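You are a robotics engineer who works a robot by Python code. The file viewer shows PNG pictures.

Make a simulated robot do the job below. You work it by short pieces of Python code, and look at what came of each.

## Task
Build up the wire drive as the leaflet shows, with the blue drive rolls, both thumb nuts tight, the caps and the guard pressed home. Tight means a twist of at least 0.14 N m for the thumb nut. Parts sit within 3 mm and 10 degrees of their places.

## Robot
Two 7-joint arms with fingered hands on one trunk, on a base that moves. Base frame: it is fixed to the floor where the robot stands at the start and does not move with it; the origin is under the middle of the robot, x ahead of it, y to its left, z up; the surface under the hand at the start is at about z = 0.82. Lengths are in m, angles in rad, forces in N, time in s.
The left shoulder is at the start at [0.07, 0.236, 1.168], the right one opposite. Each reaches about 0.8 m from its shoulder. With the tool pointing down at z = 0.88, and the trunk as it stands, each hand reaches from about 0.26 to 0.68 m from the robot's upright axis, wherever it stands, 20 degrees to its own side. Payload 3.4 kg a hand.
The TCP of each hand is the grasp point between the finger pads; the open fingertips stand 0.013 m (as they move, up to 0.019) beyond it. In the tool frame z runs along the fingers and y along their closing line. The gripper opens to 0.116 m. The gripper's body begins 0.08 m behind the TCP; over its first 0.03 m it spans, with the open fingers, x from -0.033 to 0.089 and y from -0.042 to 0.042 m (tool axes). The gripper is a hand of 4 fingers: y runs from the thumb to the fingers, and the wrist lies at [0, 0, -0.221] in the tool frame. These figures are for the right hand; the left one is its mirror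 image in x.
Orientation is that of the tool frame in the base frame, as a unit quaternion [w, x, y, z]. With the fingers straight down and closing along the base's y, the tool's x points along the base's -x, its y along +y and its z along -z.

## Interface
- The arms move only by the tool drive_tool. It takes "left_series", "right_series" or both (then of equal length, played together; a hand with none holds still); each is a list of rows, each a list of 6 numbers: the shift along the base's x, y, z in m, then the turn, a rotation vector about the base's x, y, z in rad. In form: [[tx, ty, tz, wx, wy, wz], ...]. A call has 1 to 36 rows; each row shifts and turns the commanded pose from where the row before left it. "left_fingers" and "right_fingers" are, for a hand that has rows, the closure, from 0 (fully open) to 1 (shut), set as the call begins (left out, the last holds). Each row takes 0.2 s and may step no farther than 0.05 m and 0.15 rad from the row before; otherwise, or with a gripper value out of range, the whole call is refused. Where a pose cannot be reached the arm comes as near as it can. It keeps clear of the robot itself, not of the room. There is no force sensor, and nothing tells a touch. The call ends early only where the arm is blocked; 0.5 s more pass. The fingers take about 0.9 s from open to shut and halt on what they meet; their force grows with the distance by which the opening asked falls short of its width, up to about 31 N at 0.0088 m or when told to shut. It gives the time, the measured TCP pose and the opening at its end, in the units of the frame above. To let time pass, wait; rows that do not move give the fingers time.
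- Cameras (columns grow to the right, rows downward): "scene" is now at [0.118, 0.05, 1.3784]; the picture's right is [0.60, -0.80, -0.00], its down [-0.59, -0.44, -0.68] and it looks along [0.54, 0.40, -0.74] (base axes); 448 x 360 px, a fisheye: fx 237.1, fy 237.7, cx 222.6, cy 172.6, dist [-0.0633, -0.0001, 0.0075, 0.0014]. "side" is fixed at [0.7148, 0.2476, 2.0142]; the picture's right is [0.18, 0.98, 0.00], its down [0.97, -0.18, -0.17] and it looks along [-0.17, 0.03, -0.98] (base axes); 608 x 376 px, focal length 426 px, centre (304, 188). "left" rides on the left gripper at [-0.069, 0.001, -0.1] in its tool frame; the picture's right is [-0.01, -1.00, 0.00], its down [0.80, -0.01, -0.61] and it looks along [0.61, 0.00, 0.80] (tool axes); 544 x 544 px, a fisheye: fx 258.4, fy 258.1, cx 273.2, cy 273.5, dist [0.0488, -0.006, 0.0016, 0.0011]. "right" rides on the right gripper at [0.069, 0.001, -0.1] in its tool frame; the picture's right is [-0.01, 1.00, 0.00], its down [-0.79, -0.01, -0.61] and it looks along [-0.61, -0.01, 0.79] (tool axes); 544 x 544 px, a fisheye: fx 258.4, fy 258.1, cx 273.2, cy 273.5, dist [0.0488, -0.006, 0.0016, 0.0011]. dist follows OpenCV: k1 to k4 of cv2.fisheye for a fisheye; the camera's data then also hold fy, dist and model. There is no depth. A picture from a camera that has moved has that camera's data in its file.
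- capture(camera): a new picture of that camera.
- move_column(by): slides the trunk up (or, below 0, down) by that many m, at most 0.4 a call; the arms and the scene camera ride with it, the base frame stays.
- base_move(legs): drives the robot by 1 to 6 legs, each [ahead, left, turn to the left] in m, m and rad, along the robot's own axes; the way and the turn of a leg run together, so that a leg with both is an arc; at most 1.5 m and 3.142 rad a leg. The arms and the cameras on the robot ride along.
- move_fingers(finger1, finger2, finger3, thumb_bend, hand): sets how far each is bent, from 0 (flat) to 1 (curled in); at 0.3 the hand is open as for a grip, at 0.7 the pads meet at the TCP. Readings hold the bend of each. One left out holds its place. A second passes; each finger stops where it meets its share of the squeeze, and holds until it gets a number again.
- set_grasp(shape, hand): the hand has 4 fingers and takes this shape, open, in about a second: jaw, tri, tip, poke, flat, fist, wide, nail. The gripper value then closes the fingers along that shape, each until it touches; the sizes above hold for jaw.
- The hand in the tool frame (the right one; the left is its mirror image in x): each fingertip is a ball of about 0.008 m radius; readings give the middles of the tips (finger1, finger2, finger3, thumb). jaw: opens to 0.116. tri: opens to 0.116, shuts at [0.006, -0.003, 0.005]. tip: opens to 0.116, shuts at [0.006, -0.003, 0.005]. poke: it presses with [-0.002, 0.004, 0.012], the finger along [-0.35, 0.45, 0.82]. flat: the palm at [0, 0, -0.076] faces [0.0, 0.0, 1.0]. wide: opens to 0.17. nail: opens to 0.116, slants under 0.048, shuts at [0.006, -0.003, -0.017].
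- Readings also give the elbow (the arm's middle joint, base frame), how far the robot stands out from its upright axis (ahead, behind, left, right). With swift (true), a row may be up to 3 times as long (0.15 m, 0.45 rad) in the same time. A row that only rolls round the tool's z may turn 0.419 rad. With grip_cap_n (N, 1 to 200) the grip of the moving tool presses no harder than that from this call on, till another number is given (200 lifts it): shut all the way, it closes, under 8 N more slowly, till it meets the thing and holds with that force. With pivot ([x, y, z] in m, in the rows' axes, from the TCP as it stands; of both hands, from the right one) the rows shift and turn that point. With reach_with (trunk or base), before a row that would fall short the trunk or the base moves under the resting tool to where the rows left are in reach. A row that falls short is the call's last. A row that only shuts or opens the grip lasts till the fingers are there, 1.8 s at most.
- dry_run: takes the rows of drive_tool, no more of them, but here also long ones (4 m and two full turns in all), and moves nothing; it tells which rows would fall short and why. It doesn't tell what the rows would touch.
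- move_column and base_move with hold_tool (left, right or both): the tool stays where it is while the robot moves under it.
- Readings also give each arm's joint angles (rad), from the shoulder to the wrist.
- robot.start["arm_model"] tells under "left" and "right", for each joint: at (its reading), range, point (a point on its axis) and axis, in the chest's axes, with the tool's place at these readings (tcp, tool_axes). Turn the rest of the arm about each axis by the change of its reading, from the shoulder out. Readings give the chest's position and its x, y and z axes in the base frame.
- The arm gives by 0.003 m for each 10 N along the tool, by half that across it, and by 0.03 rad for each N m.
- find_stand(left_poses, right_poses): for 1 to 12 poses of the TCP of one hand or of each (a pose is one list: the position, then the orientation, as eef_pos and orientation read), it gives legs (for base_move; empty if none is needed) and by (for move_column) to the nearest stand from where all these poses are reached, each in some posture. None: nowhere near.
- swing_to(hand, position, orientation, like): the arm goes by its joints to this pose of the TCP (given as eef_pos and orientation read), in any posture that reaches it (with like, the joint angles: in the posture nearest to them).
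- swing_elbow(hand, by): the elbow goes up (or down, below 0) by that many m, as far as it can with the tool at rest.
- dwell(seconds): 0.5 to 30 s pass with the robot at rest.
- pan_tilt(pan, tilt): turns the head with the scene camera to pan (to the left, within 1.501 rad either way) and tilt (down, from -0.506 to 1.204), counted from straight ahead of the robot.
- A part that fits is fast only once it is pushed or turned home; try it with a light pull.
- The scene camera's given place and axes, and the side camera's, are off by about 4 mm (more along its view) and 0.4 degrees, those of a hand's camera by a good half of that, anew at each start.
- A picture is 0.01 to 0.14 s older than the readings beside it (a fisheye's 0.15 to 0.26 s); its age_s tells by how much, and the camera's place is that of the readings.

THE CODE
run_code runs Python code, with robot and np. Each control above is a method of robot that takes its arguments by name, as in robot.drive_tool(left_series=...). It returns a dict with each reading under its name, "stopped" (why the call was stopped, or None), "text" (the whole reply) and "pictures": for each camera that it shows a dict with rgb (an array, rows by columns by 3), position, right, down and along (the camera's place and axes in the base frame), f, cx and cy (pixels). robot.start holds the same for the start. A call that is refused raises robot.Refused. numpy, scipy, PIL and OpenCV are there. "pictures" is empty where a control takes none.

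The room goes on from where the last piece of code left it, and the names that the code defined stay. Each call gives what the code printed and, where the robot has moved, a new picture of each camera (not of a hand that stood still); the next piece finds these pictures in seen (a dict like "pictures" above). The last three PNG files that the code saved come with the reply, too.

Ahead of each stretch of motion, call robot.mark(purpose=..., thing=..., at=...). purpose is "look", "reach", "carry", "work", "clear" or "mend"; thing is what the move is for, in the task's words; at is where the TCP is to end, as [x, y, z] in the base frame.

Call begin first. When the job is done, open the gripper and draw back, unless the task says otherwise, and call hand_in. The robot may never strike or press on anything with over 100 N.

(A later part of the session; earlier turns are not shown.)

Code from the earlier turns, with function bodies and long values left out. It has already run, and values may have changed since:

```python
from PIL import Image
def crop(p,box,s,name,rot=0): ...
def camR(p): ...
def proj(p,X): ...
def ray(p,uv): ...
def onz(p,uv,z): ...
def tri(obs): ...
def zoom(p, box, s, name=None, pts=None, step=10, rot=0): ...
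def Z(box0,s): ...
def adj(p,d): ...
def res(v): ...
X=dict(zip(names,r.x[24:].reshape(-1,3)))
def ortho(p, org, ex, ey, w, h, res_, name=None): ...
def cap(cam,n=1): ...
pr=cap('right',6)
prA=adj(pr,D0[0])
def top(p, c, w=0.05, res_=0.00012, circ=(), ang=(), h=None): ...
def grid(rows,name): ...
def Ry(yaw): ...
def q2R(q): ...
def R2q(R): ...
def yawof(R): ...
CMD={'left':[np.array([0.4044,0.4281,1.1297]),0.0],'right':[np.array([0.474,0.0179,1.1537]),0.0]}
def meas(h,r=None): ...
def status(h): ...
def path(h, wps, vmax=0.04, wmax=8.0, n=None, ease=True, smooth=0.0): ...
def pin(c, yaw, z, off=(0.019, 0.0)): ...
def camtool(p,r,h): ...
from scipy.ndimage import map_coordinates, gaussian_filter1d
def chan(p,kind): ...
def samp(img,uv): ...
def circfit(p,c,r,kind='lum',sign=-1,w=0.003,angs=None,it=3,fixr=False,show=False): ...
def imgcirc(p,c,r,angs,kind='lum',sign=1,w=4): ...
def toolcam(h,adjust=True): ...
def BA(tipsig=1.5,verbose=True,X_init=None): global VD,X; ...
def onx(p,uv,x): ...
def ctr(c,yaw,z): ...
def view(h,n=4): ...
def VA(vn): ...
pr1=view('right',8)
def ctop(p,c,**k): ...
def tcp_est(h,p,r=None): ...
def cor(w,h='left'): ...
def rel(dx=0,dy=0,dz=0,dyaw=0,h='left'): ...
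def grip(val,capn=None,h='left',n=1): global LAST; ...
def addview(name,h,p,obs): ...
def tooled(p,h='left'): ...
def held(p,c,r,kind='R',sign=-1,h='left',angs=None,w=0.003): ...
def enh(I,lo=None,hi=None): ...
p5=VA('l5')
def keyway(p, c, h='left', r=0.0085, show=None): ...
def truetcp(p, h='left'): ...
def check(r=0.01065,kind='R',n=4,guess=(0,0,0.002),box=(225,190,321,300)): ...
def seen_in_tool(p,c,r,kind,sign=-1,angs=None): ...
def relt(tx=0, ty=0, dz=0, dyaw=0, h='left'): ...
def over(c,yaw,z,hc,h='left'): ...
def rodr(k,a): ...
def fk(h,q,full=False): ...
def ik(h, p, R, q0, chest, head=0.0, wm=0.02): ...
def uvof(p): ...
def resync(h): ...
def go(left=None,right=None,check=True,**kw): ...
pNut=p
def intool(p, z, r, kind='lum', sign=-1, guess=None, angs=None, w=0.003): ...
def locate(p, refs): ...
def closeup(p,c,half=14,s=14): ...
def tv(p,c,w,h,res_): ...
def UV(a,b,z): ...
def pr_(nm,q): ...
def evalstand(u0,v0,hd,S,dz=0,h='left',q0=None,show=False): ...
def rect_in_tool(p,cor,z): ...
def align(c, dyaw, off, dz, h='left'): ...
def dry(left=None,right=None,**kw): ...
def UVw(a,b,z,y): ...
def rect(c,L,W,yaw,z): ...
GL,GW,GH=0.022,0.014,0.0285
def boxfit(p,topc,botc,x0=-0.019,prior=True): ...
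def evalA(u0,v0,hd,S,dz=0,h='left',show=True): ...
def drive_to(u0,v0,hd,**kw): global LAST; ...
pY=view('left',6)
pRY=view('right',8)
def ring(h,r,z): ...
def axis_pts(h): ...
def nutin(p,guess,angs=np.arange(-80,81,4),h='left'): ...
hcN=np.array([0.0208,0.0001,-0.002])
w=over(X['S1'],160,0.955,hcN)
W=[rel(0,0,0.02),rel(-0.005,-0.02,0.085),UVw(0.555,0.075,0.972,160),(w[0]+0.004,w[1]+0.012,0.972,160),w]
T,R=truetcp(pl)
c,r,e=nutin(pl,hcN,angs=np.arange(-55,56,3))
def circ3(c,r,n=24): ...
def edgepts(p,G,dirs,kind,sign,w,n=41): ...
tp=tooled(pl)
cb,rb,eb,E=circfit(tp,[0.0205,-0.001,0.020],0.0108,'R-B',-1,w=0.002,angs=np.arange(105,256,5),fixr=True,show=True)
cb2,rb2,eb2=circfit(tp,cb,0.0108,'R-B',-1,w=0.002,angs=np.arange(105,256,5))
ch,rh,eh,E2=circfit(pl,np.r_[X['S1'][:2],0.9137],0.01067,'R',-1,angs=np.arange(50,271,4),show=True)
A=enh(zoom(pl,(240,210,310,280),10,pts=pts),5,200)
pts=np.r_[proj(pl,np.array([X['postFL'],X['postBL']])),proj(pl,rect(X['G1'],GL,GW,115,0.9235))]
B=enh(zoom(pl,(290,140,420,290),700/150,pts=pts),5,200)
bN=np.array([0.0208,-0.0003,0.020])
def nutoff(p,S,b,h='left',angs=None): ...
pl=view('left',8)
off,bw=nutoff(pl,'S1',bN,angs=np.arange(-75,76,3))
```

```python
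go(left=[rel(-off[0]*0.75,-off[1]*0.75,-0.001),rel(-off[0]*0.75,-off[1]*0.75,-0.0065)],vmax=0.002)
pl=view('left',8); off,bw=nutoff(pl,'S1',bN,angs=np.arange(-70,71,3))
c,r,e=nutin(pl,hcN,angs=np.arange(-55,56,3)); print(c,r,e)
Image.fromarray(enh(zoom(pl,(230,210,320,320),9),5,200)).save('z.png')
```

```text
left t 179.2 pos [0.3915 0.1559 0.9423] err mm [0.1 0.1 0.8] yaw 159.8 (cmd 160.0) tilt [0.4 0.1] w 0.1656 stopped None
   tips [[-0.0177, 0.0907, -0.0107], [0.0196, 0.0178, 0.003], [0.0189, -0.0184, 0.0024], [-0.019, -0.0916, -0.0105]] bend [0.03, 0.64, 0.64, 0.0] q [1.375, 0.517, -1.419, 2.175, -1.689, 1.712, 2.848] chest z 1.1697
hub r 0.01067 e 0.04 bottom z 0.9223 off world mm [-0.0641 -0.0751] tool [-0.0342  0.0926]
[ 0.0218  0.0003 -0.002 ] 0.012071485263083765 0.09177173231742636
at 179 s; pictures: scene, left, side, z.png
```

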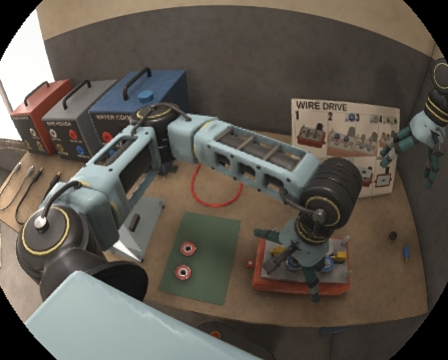

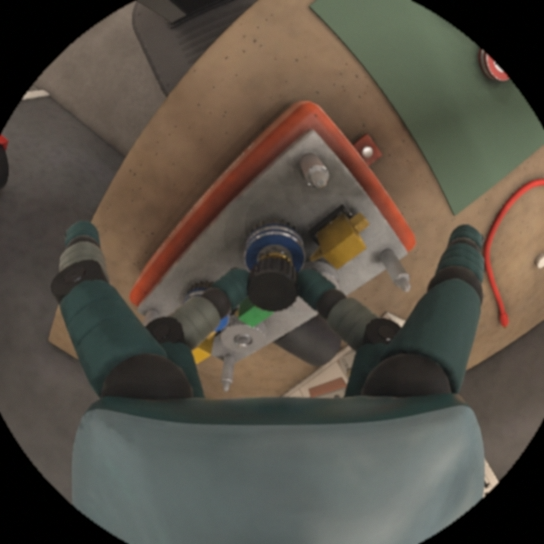

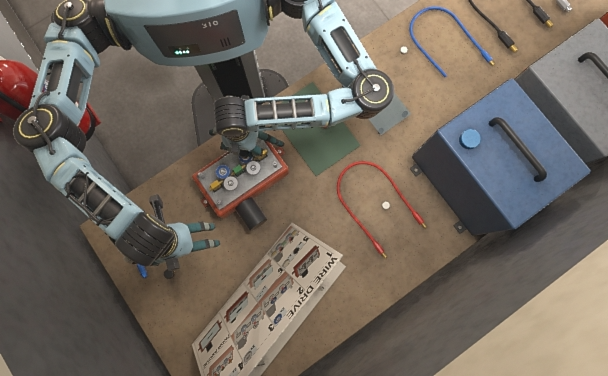

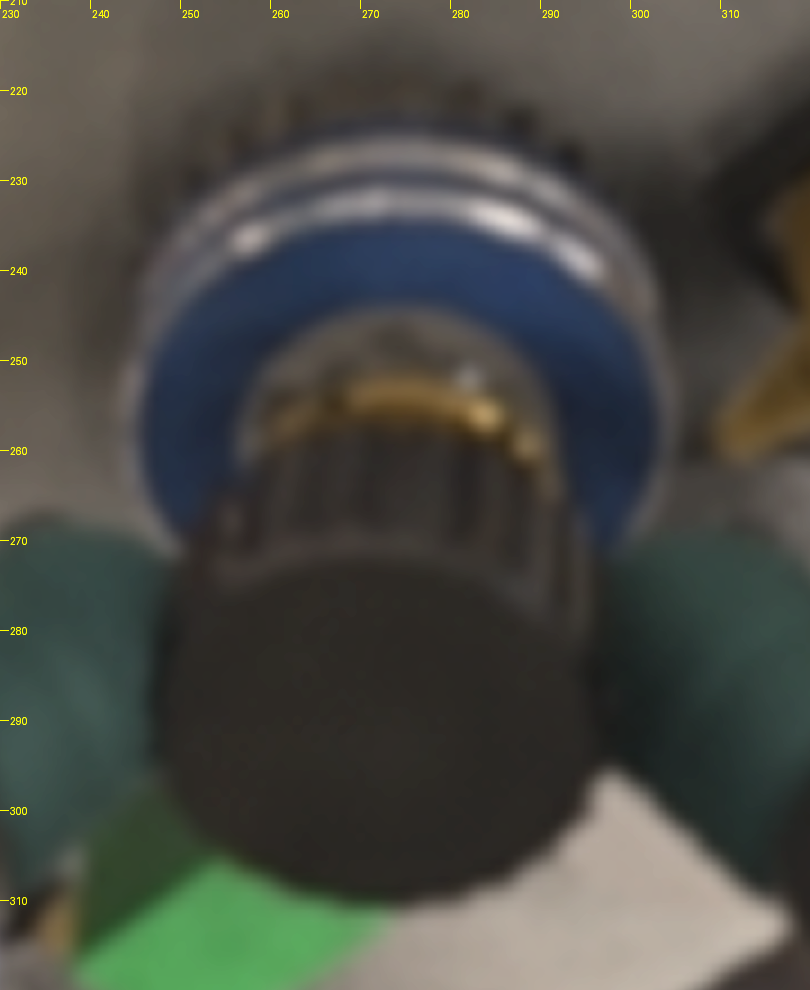

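```python
go(left=[relt(0.0013,0,-0.001),relt(0.0013,0,-0.004)],vmax=0.002)
pl=view('left',8); off,bw=nutoff(pl,'S1',[0.0195,0,0.019],angs=np.arange(-60,61,3))
Image.fromarray(enh(zoom(pl,(230,210,320,320),9),5,200)).save('z.png')
```

```text
left t 180.4 pos [0.3944 0.1554 0.9378] err mm [1.8 0.1 0.3] yaw 159.8 (cmd 160.0) tilt [ 0.2 -0. ] w 0.1656 stopped None
   tips [[-0.0177, 0.0907, -0.0107], [0.0189, 0.0168, 0.0031], [0.0186, -0.0194, 0.0032], [-0.019, -0.0916, -0.0105]] bend [0.03, 0.64, 0.63, 0.0] q [1.372, 0.515, -1.424, 2.166, -1.698, 1.707, 2.841] chest z 1.1698
hub r 0.01073 e 0.04 bottom z 0.9211 off world mm [-0.0418 -0.3733] tool [0.089 0.365]
at 180 s; pictures: scene, side, z.png
```

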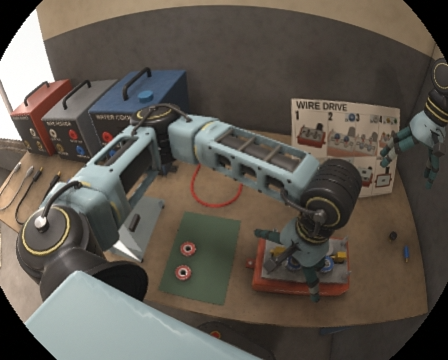

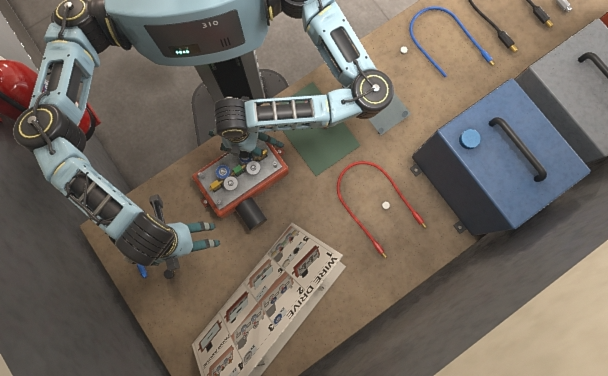

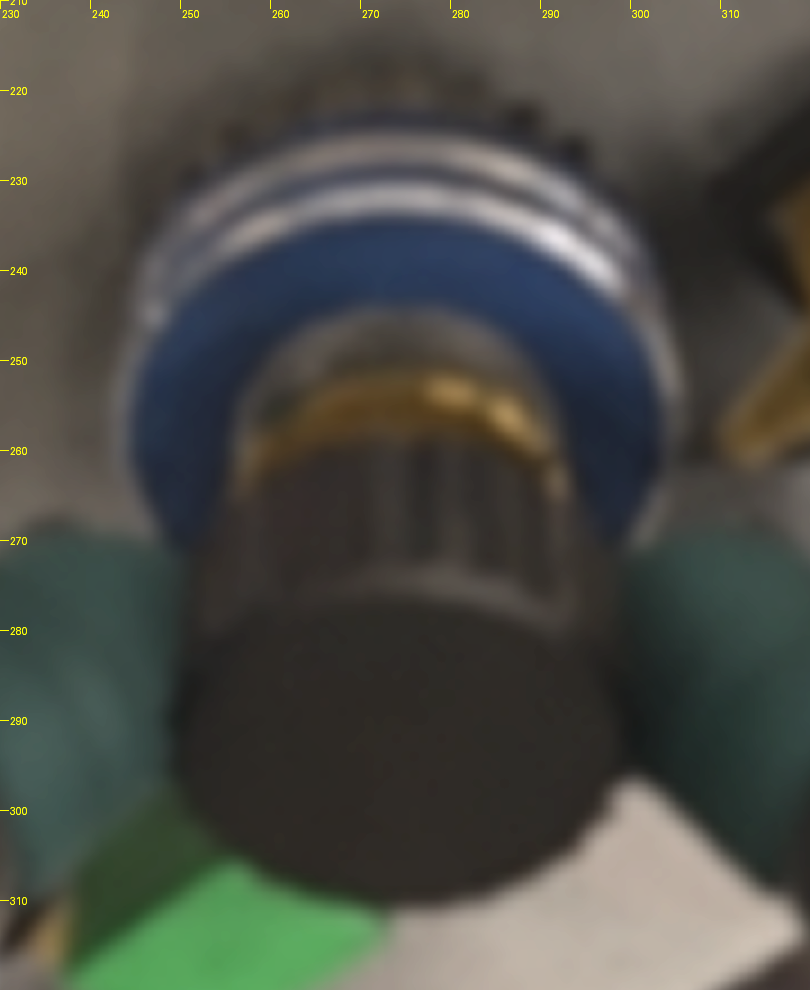

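```python
def turn(deg,dz,piv,h='left',step=8.0,**kw):
    p,y=CMD[h]; c=p+Ry(y).apply([piv[0],piv[1],0]); n=int(np.ceil(abs(deg)/2))
    W=[]
    for k in range(1,n+1):
        yy=y+deg*k/n; d=Ry(yy).apply([piv[0],piv[1],0]); W.append((c[0]-d[0],c[1]-d[1],p[2]+dz*k/n,yy))
    print('axis',c)
    return go(**{h:W},wmax=step,**kw)
PIV=[0.0195,0.0001]
robot.mark(purpose='work',thing='thumb nut',at=[float(X['S1'][0]),float(X['S1'][1]),0.935])
turn(-120,-0.0012,PIV)
pl=view('left',8); off,bw=nutoff(pl,'S1',[0.0195,0,0.019],angs=np.arange(-60,61,3))
Image.fromarray(enh(zoom(pl,(230,210,320,320),9),5,200)).save('z.png')
```

```text
axis [0.4109 0.1486 0.9375]
left t 184.4 pos [0.4263 0.1615 0.936 ] err mm [ 0.4  0.5 -0.3] yaw 40.1 (cmd 40.0) tilt [-0.3 -0.7] w 0.1656 stopped None
   tips [[-0.0177, 0.0907, -0.0107], [0.0192, 0.0178, 0.0021], [0.019, -0.0173, 0.0038], [-0.019, -0.0916, -0.0105]] bend [0.03, 0.64, 0.64, 0.0] q [1.431, 0.543, -1.477, 2.061, -1.662, 1.635, 0.635] chest z 1.1718
hub r 0.01074 e 0.05 bottom z 0.9185 off world mm [ 0.6206 -0.3339] tool [-0.2586 -0.6556]
at 184 s; pictures: scene, left, side, z.png
```

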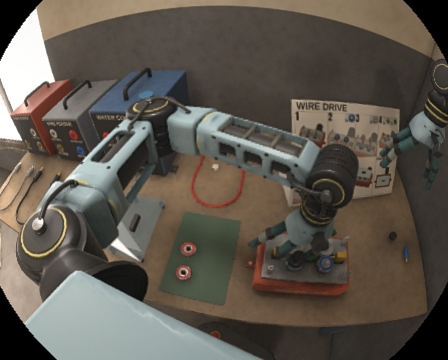

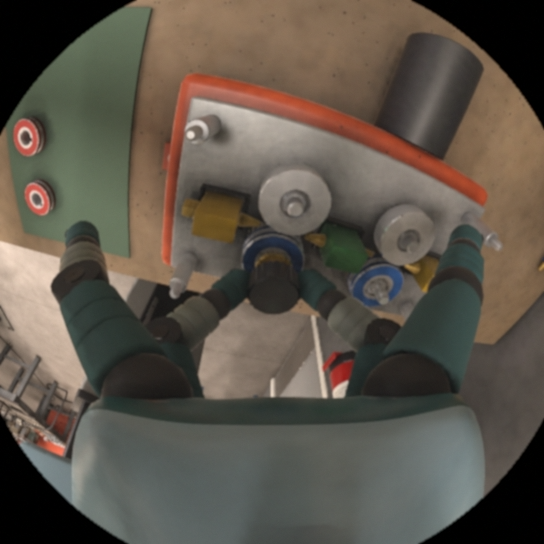

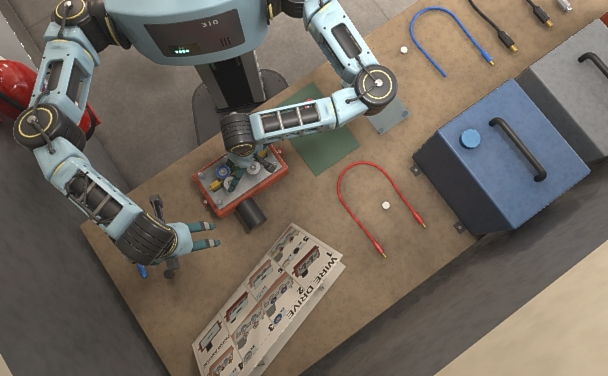

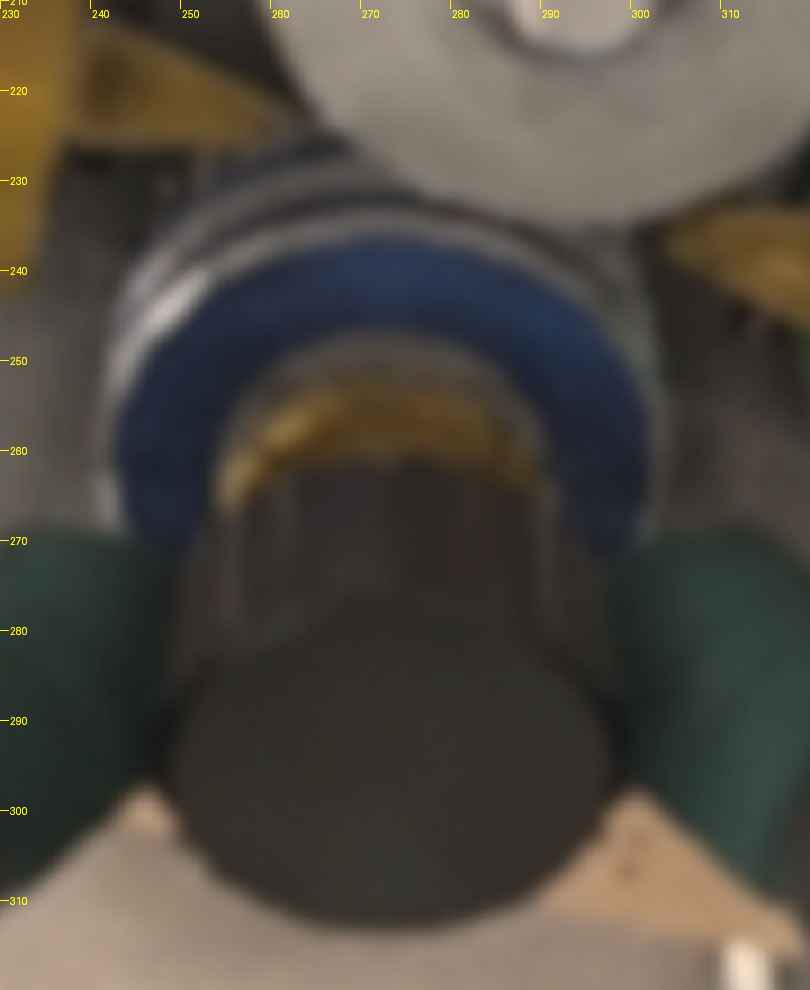

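```python
def nutheight(p,S,name=None):
    az=np.degrees(np.arctan2(*(np.asarray(p['position'])-X[S])[[1,0]]))
    ch,_,_=circfit(p,np.r_[X[S][:2],0.9137],0.01067,'R',-1,angs=az+np.arange(-60,61,3))
    ch,_,e1,E1=circfit(p,ch,0.01072,'R',-1,angs=az+np.arange(-60,61,3),fixr=True,w=0.0015,show=True)
    out=[]
    for z in (0.938,0.942):
        c0=np.r_[ch[:2],z]; c,r,e,E=circfit(p,c0,0.01267,'R',1,angs=az+180+np.arange(-50,51,3),fixr=True,show=True,w=0.004)
        d=c-ch; a=np.radians(az); out.append((z,d[0]*np.cos(a)+d[1]*np.sin(a),-d[0]*np.sin(a)+d[1]*np.cos(a)))
    (z1,d1,s1),(z2,d2,s2)=out; zt=z1-d1*(z2-z1)/(d2-d1)
    out=[]
    for z in (0.916,0.920):
        c,r,e,E3=circfit(p,np.r_[ch[:2],z],0.0108,'R-B',-1,angs=az+np.arange(-40,41,3),fixr=True,show=True,w=0.0022)
        d=c-ch; out.append((z,d[0]*np.cos(a)+d[1]*np.sin(a),-d[0]*np.sin(a)+d[1]*np.cos(a)))
    (z1,d1,s3),(z2,d2,s4)=out; zb=z1-d1*(z2-z1)/(d2-d1)
    print('top z %.4f side %.1f mm; collar z %.4f side %.1f'%(zt,s2*1e3,zb,s4*1e3))
    if name: Image.fromarray(enh(zoom(p,(230,215,320,325),9,pts=proj(p,np.r_[E1,E,E3])),5,160)).save(name)
    return zt
nutheight(pl,'S1','z.png')
# the picture before the turn, from its read edges
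for nm,(h_,c_,t_) in (('before',(244.3,251,311)),('now',(246.7,252.5,313.5))):
    tp=tooled(pl); zh=0.0137+0.9245-0.9137
    for zh in (0.024,):
        xh=onz(tp,np.array([274,h_]),zh)[0]+0.01072
        zs=np.linspace(-0.012,0.03,421); zt=zs[np.argmin([abs(onz(tp,np.array([274,t_]),z)[0]-0.01267-xh) for z in zs])]
        zc=zs[np.argmin([abs(onz(tp,np.array([274,c_]),z)[0]+0.0108-xh) for z in zs])]
        print(nm,'axis x %.4f top above roll %.4f collar %.4f'%(xh,zh-zt,zh-zc))
P120=pl
```

```text
top z 0.9422 side -0.3 mm; collar z 0.9206 side 0.3
before axis x 0.0181 top above roll 0.0290 collar 0.0071
now axis x 0.0197 top above roll 0.0293 collar 0.0062
at 184 s; pictures: z.png
```

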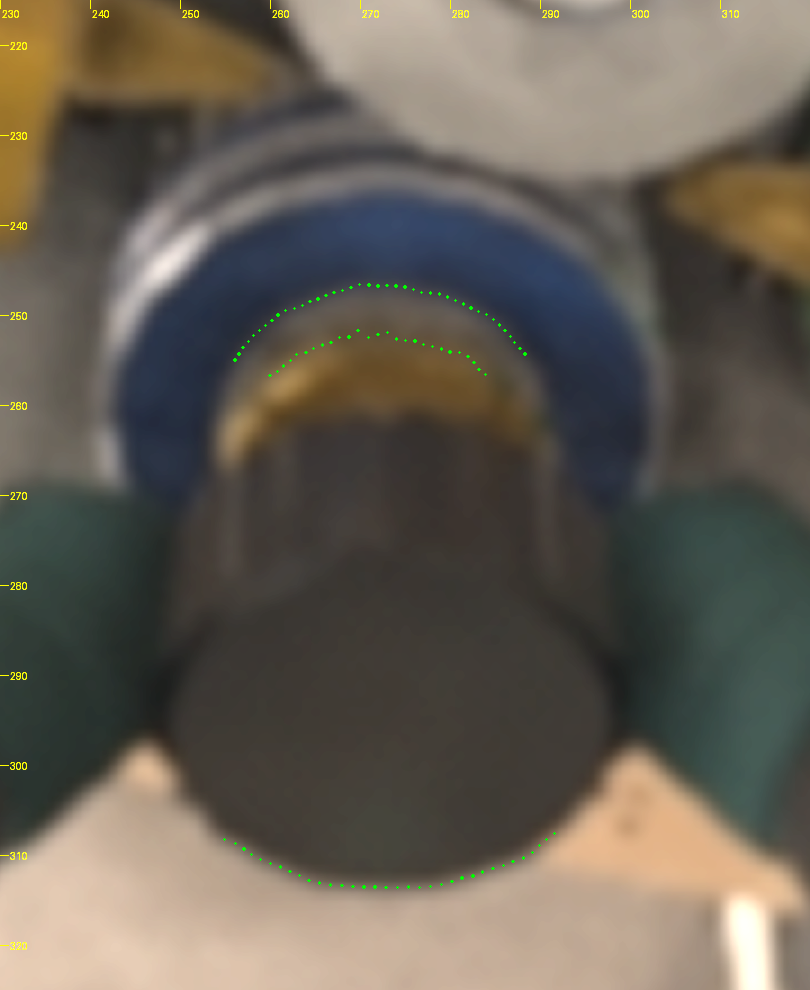

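```python
turn(-195,-0.0004,PIV)
pl=view('left',8); print(truetcp(pl)[0]); nutheight(pl,'S1','z.png'); P315=pl
```

```text
axis [0.4109 0.1486 0.9363]
left t 190.3 pos [0.3936 0.1401 0.9363] err mm [ 0.4 -0.3  0.4] yaw -154.8 (cmd -155.0) tilt [0.3 0.2] w 0.1656 stopped None
   tips [[-0.0177, 0.0907, -0.0107], [0.0192, 0.0178, 0.0021], [0.019, -0.0173, 0.0038], [-0.019, -0.0916, -0.0105]] bend [0.03, 0.64, 0.63, 0.0] q [1.497, 0.464, -1.548, 2.126, -1.641, 1.6, -2.62] chest z 1.1714
[0.3937 0.1409 0.9356]
top z 0.9420 side 0.3 mm; collar z 0.9195 side 0.5
at 190 s; pictures: scene, left, side, z.png
```

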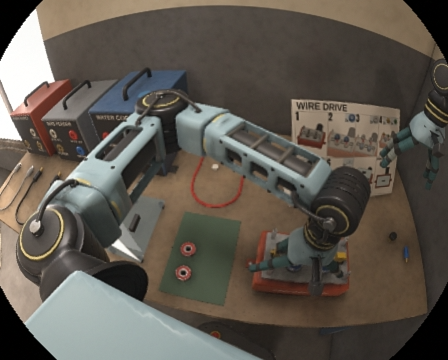

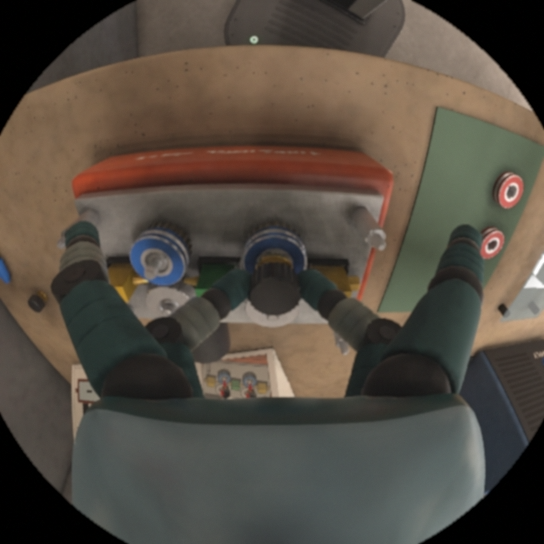

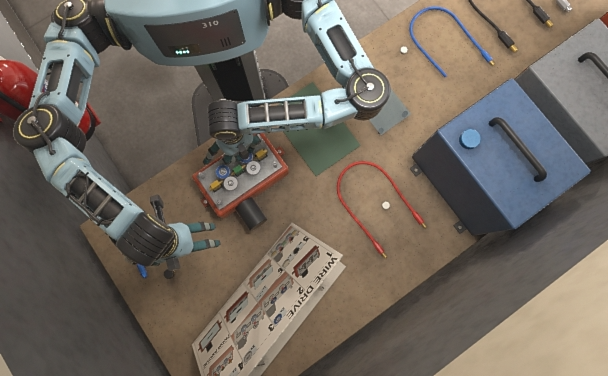

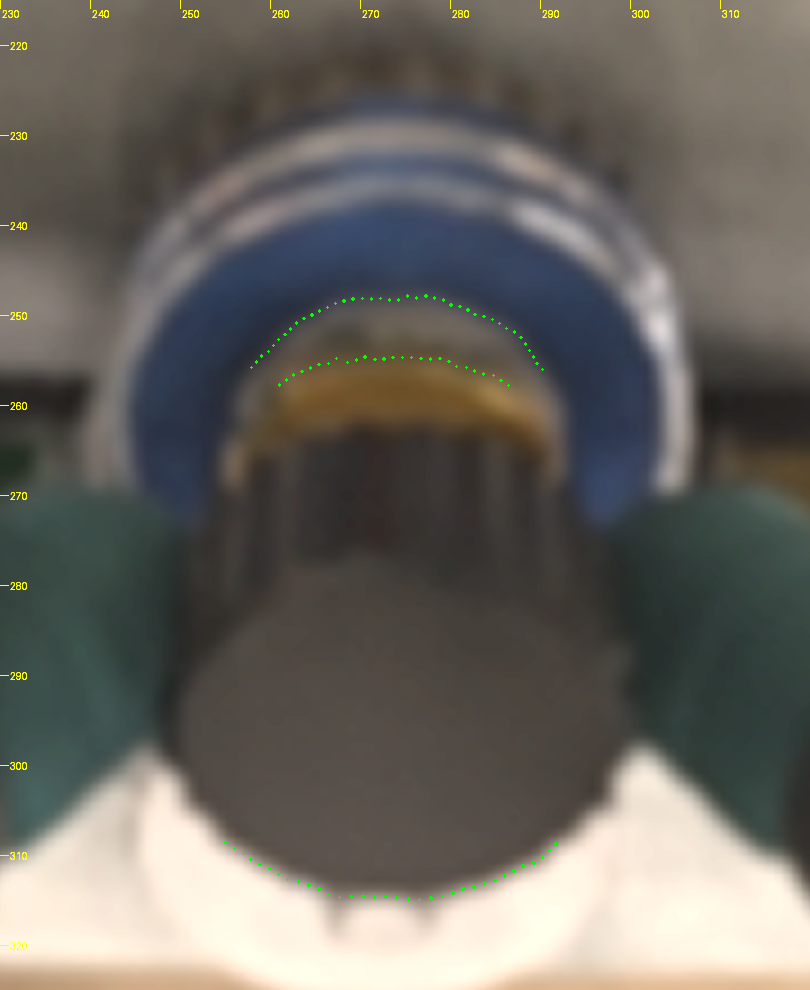

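```python
P315=view('left',12)
turn(-10,0,PIV,step=5)
P325=view('left',12)
A=enh(zoom(P315,(235,240,315,325),9),20,110); B=enh(zoom(P325,(235,240,315,325),9),20,110)
grid([[A,B]],'z.png')
def ribs(p,S,z=0.9365,r=0.0131,h='left'):
    az=np.degrees(np.arctan2(*(np.asarray(p['position'])-X[S])[[1,0]]))
    ch,_,_=circfit(p,np.r_[X[S][:2],0.9137],0.01067,'R',-1,angs=az+np.arange(-60,61,3))
    ch,_,_=circfit(p,ch,0.01072,'R',-1,angs=az+np.arange(-60,61,3),fixr=True,w=0.0015)
    a=np.radians(az+np.arange(-80,80.1,0.25)); zs=np.linspace(z-0.012,z+0.008,80)
    G=np.stack([ch[0]+r*np.cos(a)[None,:]+0*zs[:,None],ch[1]+r*np.sin(a)[None,:]+0*zs[:,None],zs[:,None]+0*a[None,:]],-1)
    return samp(chan(p,'lum'),proj(p,G)),az
U1,a1=ribs(P315,'S1'); U2,a2=ribs(P325,'S1'); print(a1,a2)
Image.fromarray(enh(np.vstack([U1,U2]),30,80)).resize((1282,480)).save('u.png')
```

```text
axis [0.4109 0.1486 0.9359]
left t 191.8 pos [0.3923 0.1425 0.9362] err mm [ 0.3 -1.1  0.3] yaw -164.8 (cmd -165.0) tilt [0.3 0.2] w 0.1656 stopped None
   tips [[-0.0177, 0.0907, -0.0107], [0.0192, 0.0178, 0.0021], [0.019, -0.0173, 0.0038], [-0.019, -0.0916, -0.0105]] bend [0.03, 0.64, 0.64, 0.0] q [1.499, 0.48, -1.552, 2.14, -1.641, 1.595, -2.794] chest z 1.1714
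-154.25203953561964 -163.66960411195117
at 192 s; pictures: scene, left, side, z.png, u.png
```

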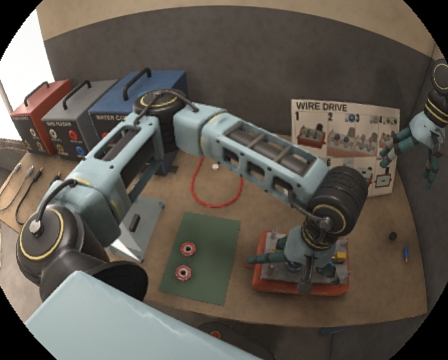

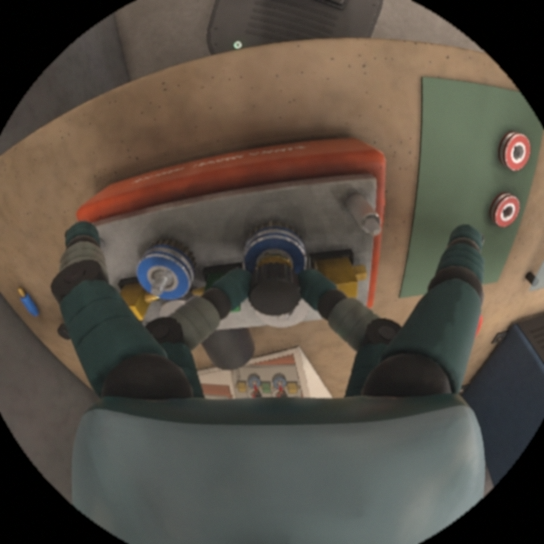

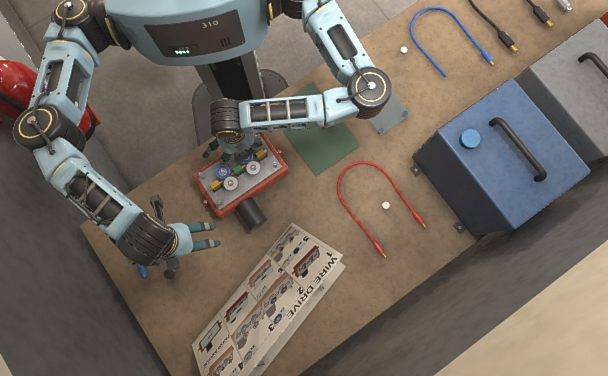

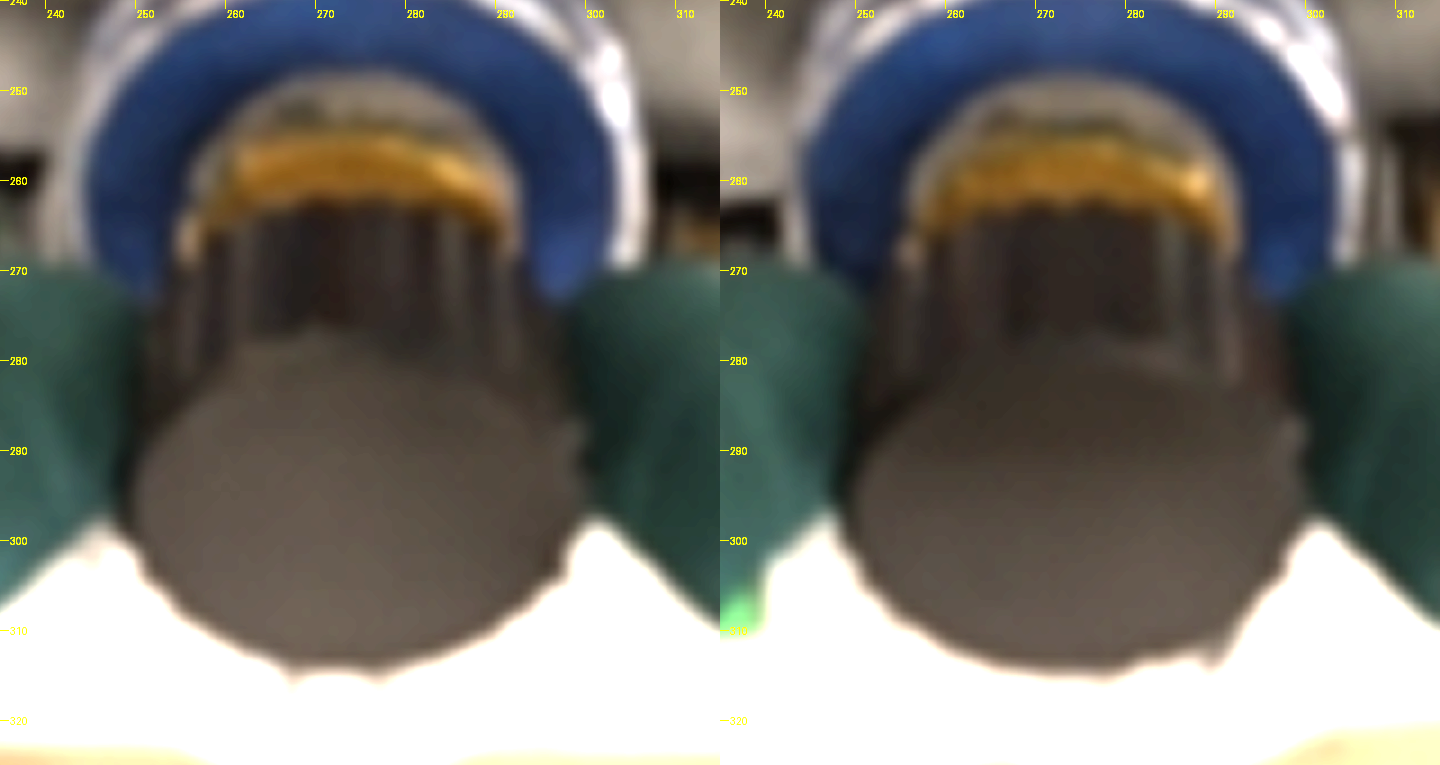

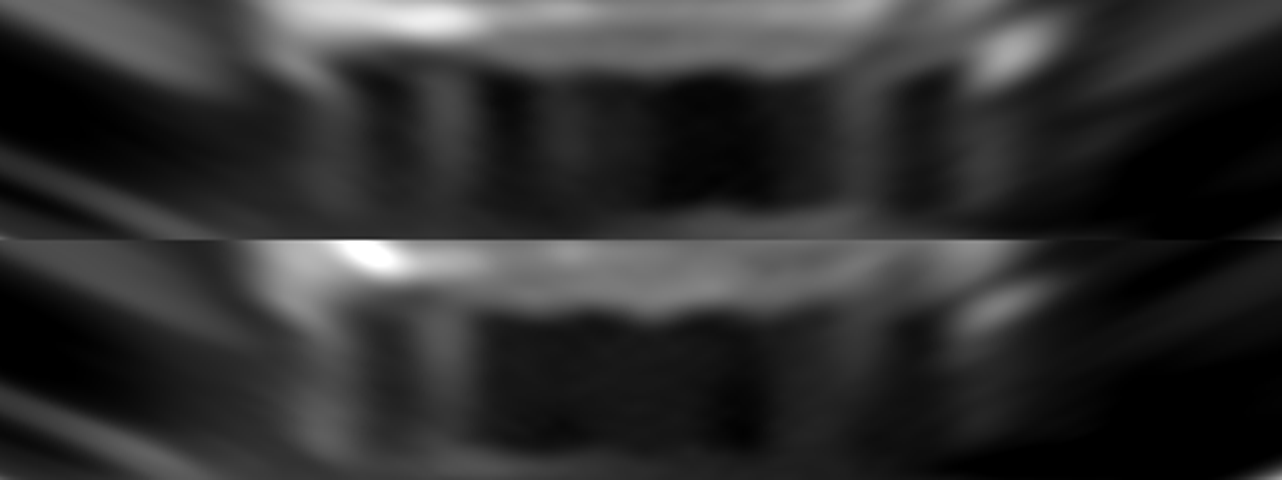

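```python
import os,glob
print(sorted(glob.glob('*.png')))
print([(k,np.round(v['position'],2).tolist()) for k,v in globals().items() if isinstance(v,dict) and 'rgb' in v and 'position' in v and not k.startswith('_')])
print(type(VA),len(VA))
pr=view('right',10)
Image.fromarray(np.asarray(pr['rgb'])).resize((1088,1088),Image.BICUBIC).save('r.png')
```

```text
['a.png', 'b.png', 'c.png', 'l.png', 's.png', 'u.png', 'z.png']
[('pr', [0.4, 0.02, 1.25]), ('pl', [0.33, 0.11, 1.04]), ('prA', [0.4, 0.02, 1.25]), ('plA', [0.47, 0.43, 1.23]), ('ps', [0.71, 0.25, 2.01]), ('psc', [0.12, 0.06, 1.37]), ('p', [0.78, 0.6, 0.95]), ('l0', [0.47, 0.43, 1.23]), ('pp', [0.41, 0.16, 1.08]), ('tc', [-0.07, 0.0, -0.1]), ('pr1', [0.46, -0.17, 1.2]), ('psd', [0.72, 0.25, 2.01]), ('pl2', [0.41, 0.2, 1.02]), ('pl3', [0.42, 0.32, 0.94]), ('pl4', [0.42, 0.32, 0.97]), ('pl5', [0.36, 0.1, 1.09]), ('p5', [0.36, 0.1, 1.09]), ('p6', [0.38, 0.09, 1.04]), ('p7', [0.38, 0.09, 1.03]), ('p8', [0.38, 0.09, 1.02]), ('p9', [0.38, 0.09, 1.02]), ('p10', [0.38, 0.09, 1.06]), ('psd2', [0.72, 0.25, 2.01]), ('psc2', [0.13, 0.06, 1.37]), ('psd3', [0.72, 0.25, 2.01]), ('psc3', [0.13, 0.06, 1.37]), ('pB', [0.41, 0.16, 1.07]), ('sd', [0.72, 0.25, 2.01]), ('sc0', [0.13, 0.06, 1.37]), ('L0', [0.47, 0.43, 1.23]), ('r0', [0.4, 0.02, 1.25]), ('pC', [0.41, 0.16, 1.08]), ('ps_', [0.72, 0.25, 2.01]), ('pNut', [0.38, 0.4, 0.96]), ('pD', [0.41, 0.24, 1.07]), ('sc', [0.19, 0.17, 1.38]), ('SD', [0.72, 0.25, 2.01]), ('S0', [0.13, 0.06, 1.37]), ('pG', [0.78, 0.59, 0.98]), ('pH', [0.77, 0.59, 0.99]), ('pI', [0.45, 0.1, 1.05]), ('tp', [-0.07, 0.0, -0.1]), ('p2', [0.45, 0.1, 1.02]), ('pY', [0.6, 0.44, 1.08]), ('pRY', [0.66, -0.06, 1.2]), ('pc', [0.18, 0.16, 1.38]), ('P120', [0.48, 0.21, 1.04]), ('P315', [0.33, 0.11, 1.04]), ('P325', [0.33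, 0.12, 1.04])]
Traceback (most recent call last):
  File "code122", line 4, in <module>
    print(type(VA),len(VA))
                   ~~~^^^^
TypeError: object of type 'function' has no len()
at 192 s; pictures: none, as the robot has not moved
```

```python
grid([[np.asarray(prA['rgb']),np.asarray(pr1['rgb']),np.asarray(pRY['rgb'])],[np.asarray(pNut['rgb']),np.asarray(pY['rgb']),np.asarray(p5['rgb'])]],'a.png')
```

```text
at 192 s; pictures: a.png
```

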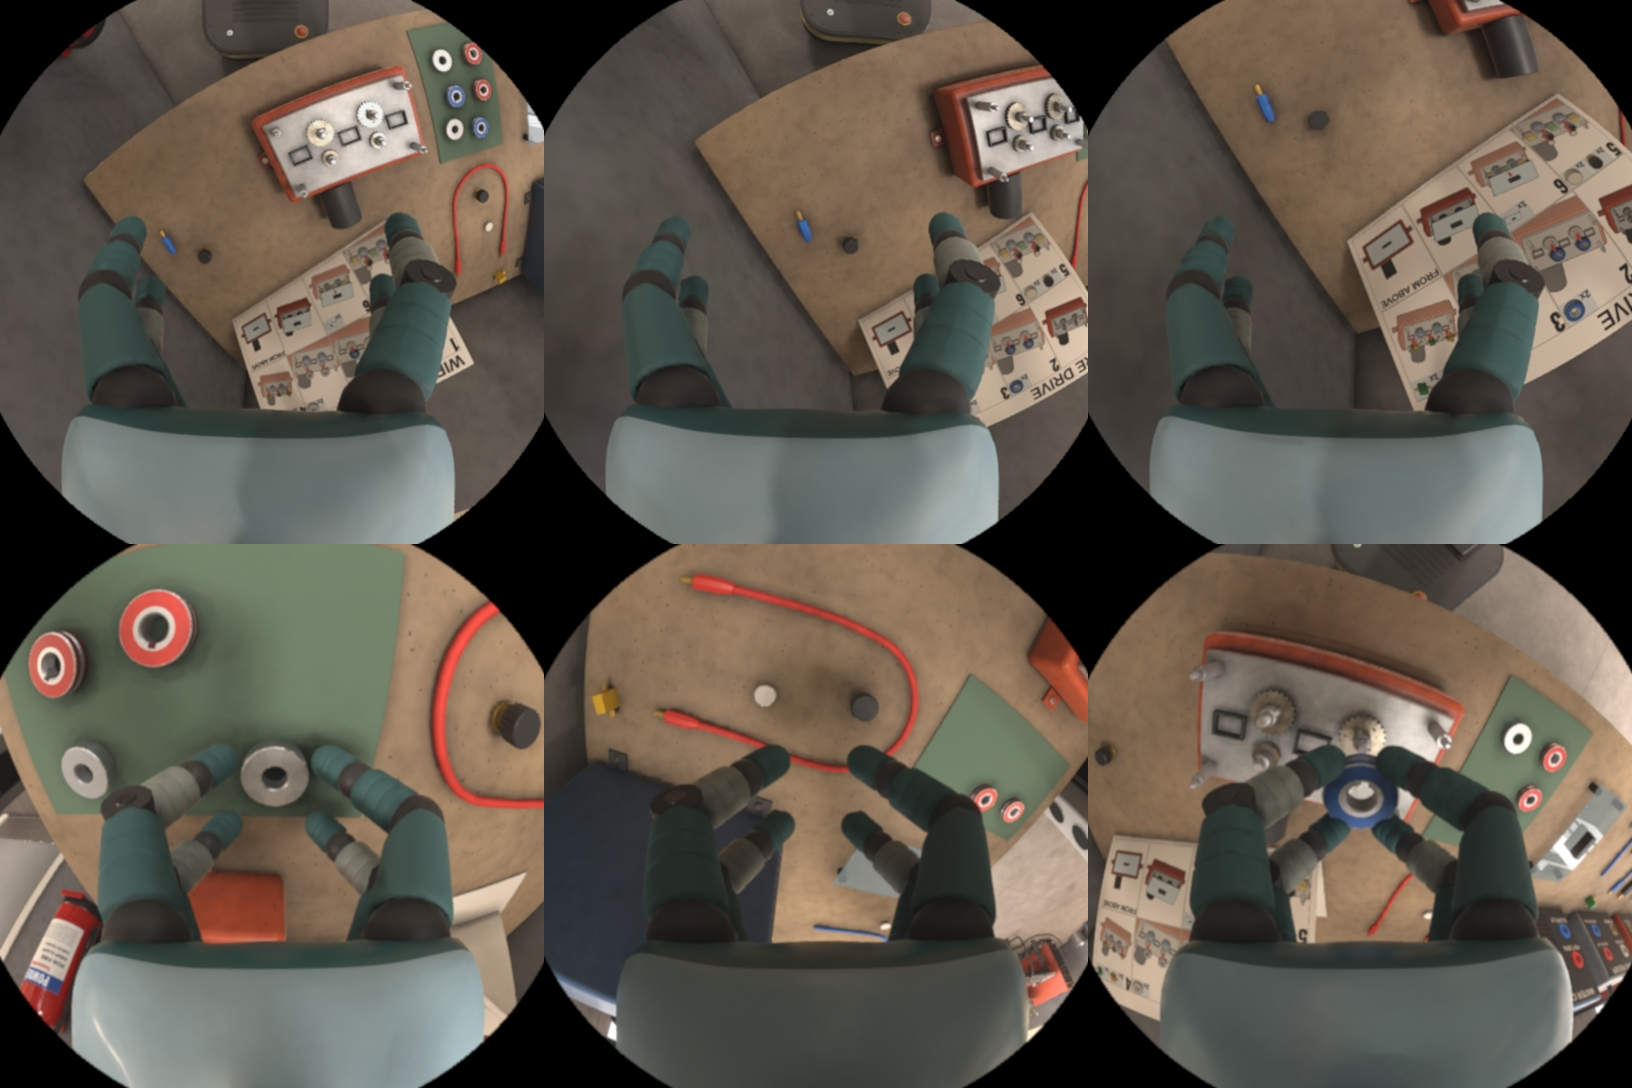

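```python
A=enh(zoom(pNut,(475,145,545,215),8),5,200)
B=enh(zoom(P315,(120,215,200,295),7),5,220)
pr=view('right',10)
C=enh(np.asarray(zoom(pRY,(270,100,500,290),5).rotate(180)))
grid([[A,B],[C]],'a.png')
Image.fromarray(np.asarray(pr['rgb'])).resize((1088,1088),Image.BICUBIC).save('r.png')
```

```text
at 192 s; pictures: a.png, r.png
```

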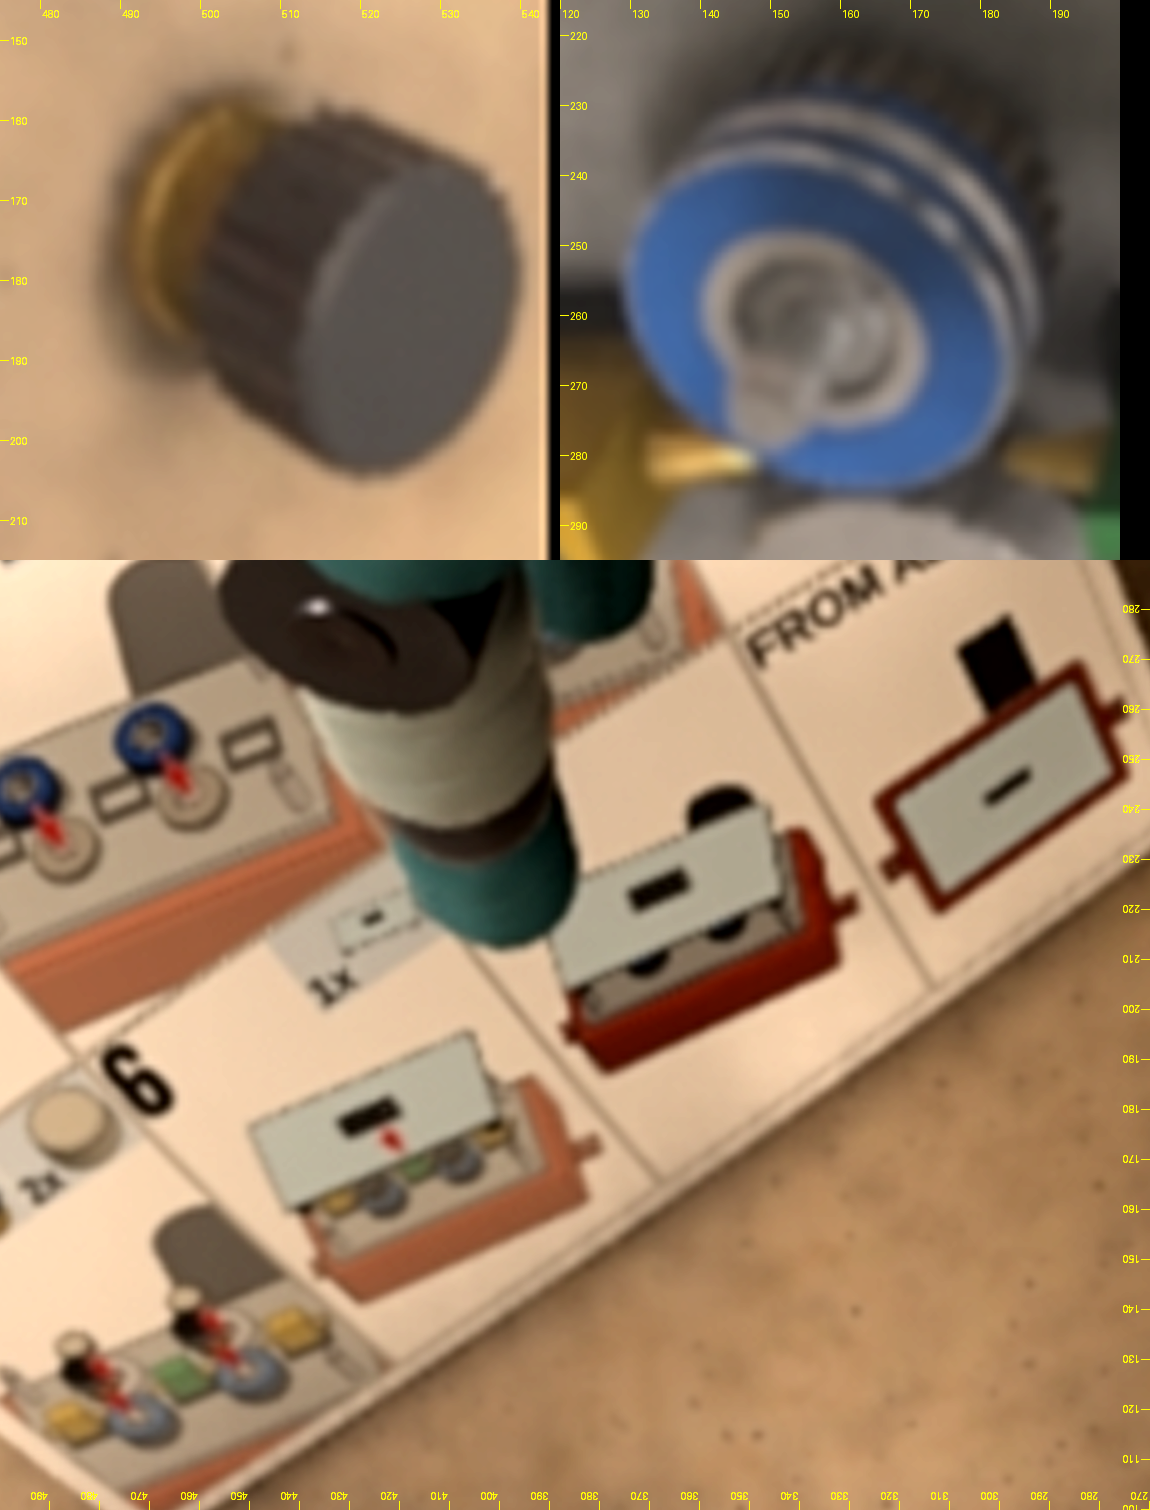

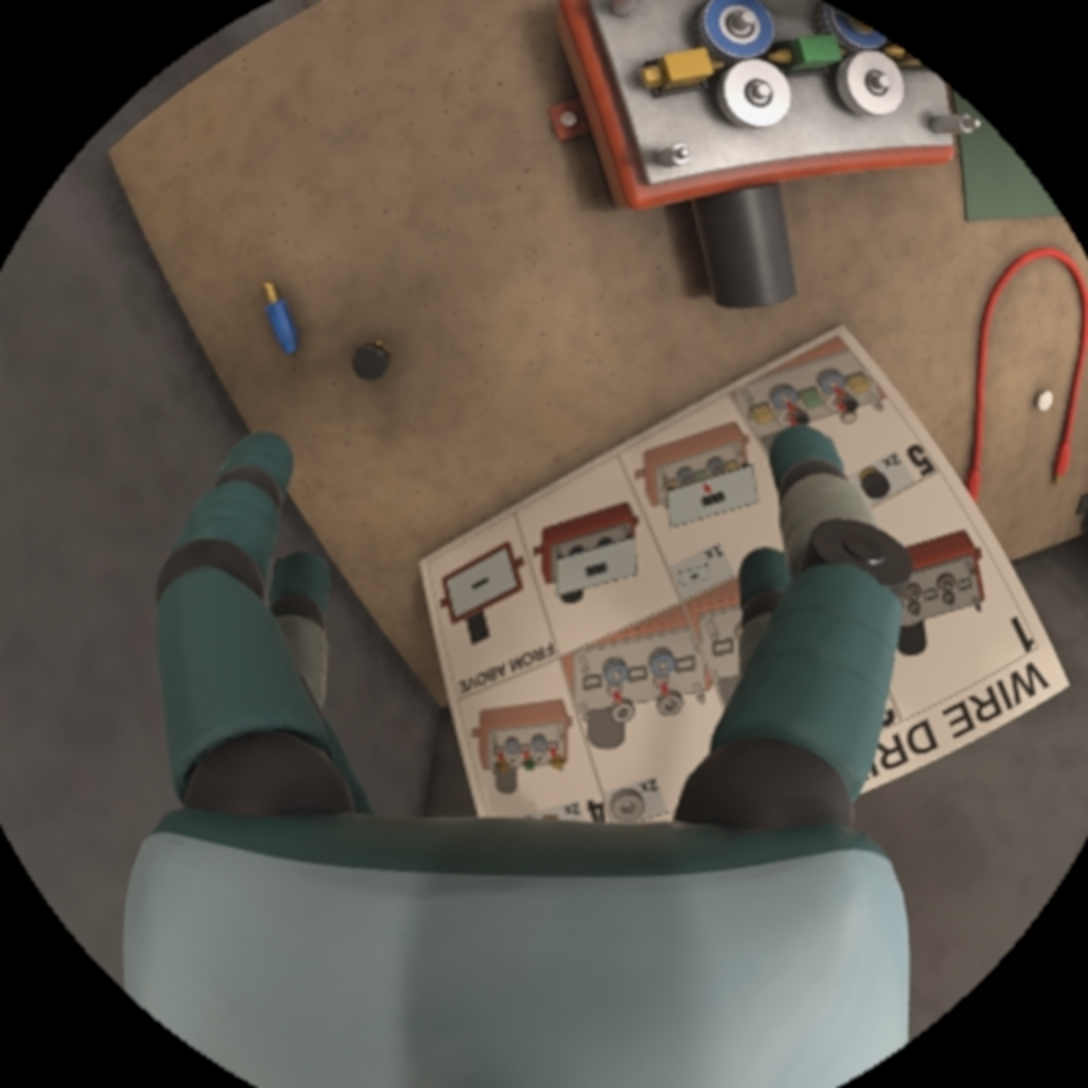

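```python
nutheight(P325,'S1'); print(truetcp(P325)[0])
go(left=[rel(0,0,0.0035)],vmax=0.002)
pl=view('left',8); print(truetcp(pl)[0]); nutheight(pl,'S1','z.png')
```

```text
top z 0.9421 side 0.1 mm; collar z 0.9188 side 0.1
[0.3926 0.1432 0.9359]
left t 192.6 pos [0.3917 0.144  0.9374] err mm [-0.3  0.4 -2. ] yaw -165.1 (cmd -165.0) tilt [0.1 0. ] w 0.1656 stopped None
   tips [[-0.0177, 0.0907, -0.0107], [0.0185, 0.0175, 0.0032], [0.019, -0.0173, 0.0038], [-0.019, -0.0916, -0.0105]] bend [0.03, 0.64, 0.63, 0.0] q [1.501, 0.48, -1.546, 2.138, -1.634, 1.599, -2.798] chest z 1.1713
[0.3924 0.144  0.9369]
top z 0.9421 side -0.4 mm; collar z 0.9193 side 0.2
at 193 s; pictures: scene, side, z.png
```

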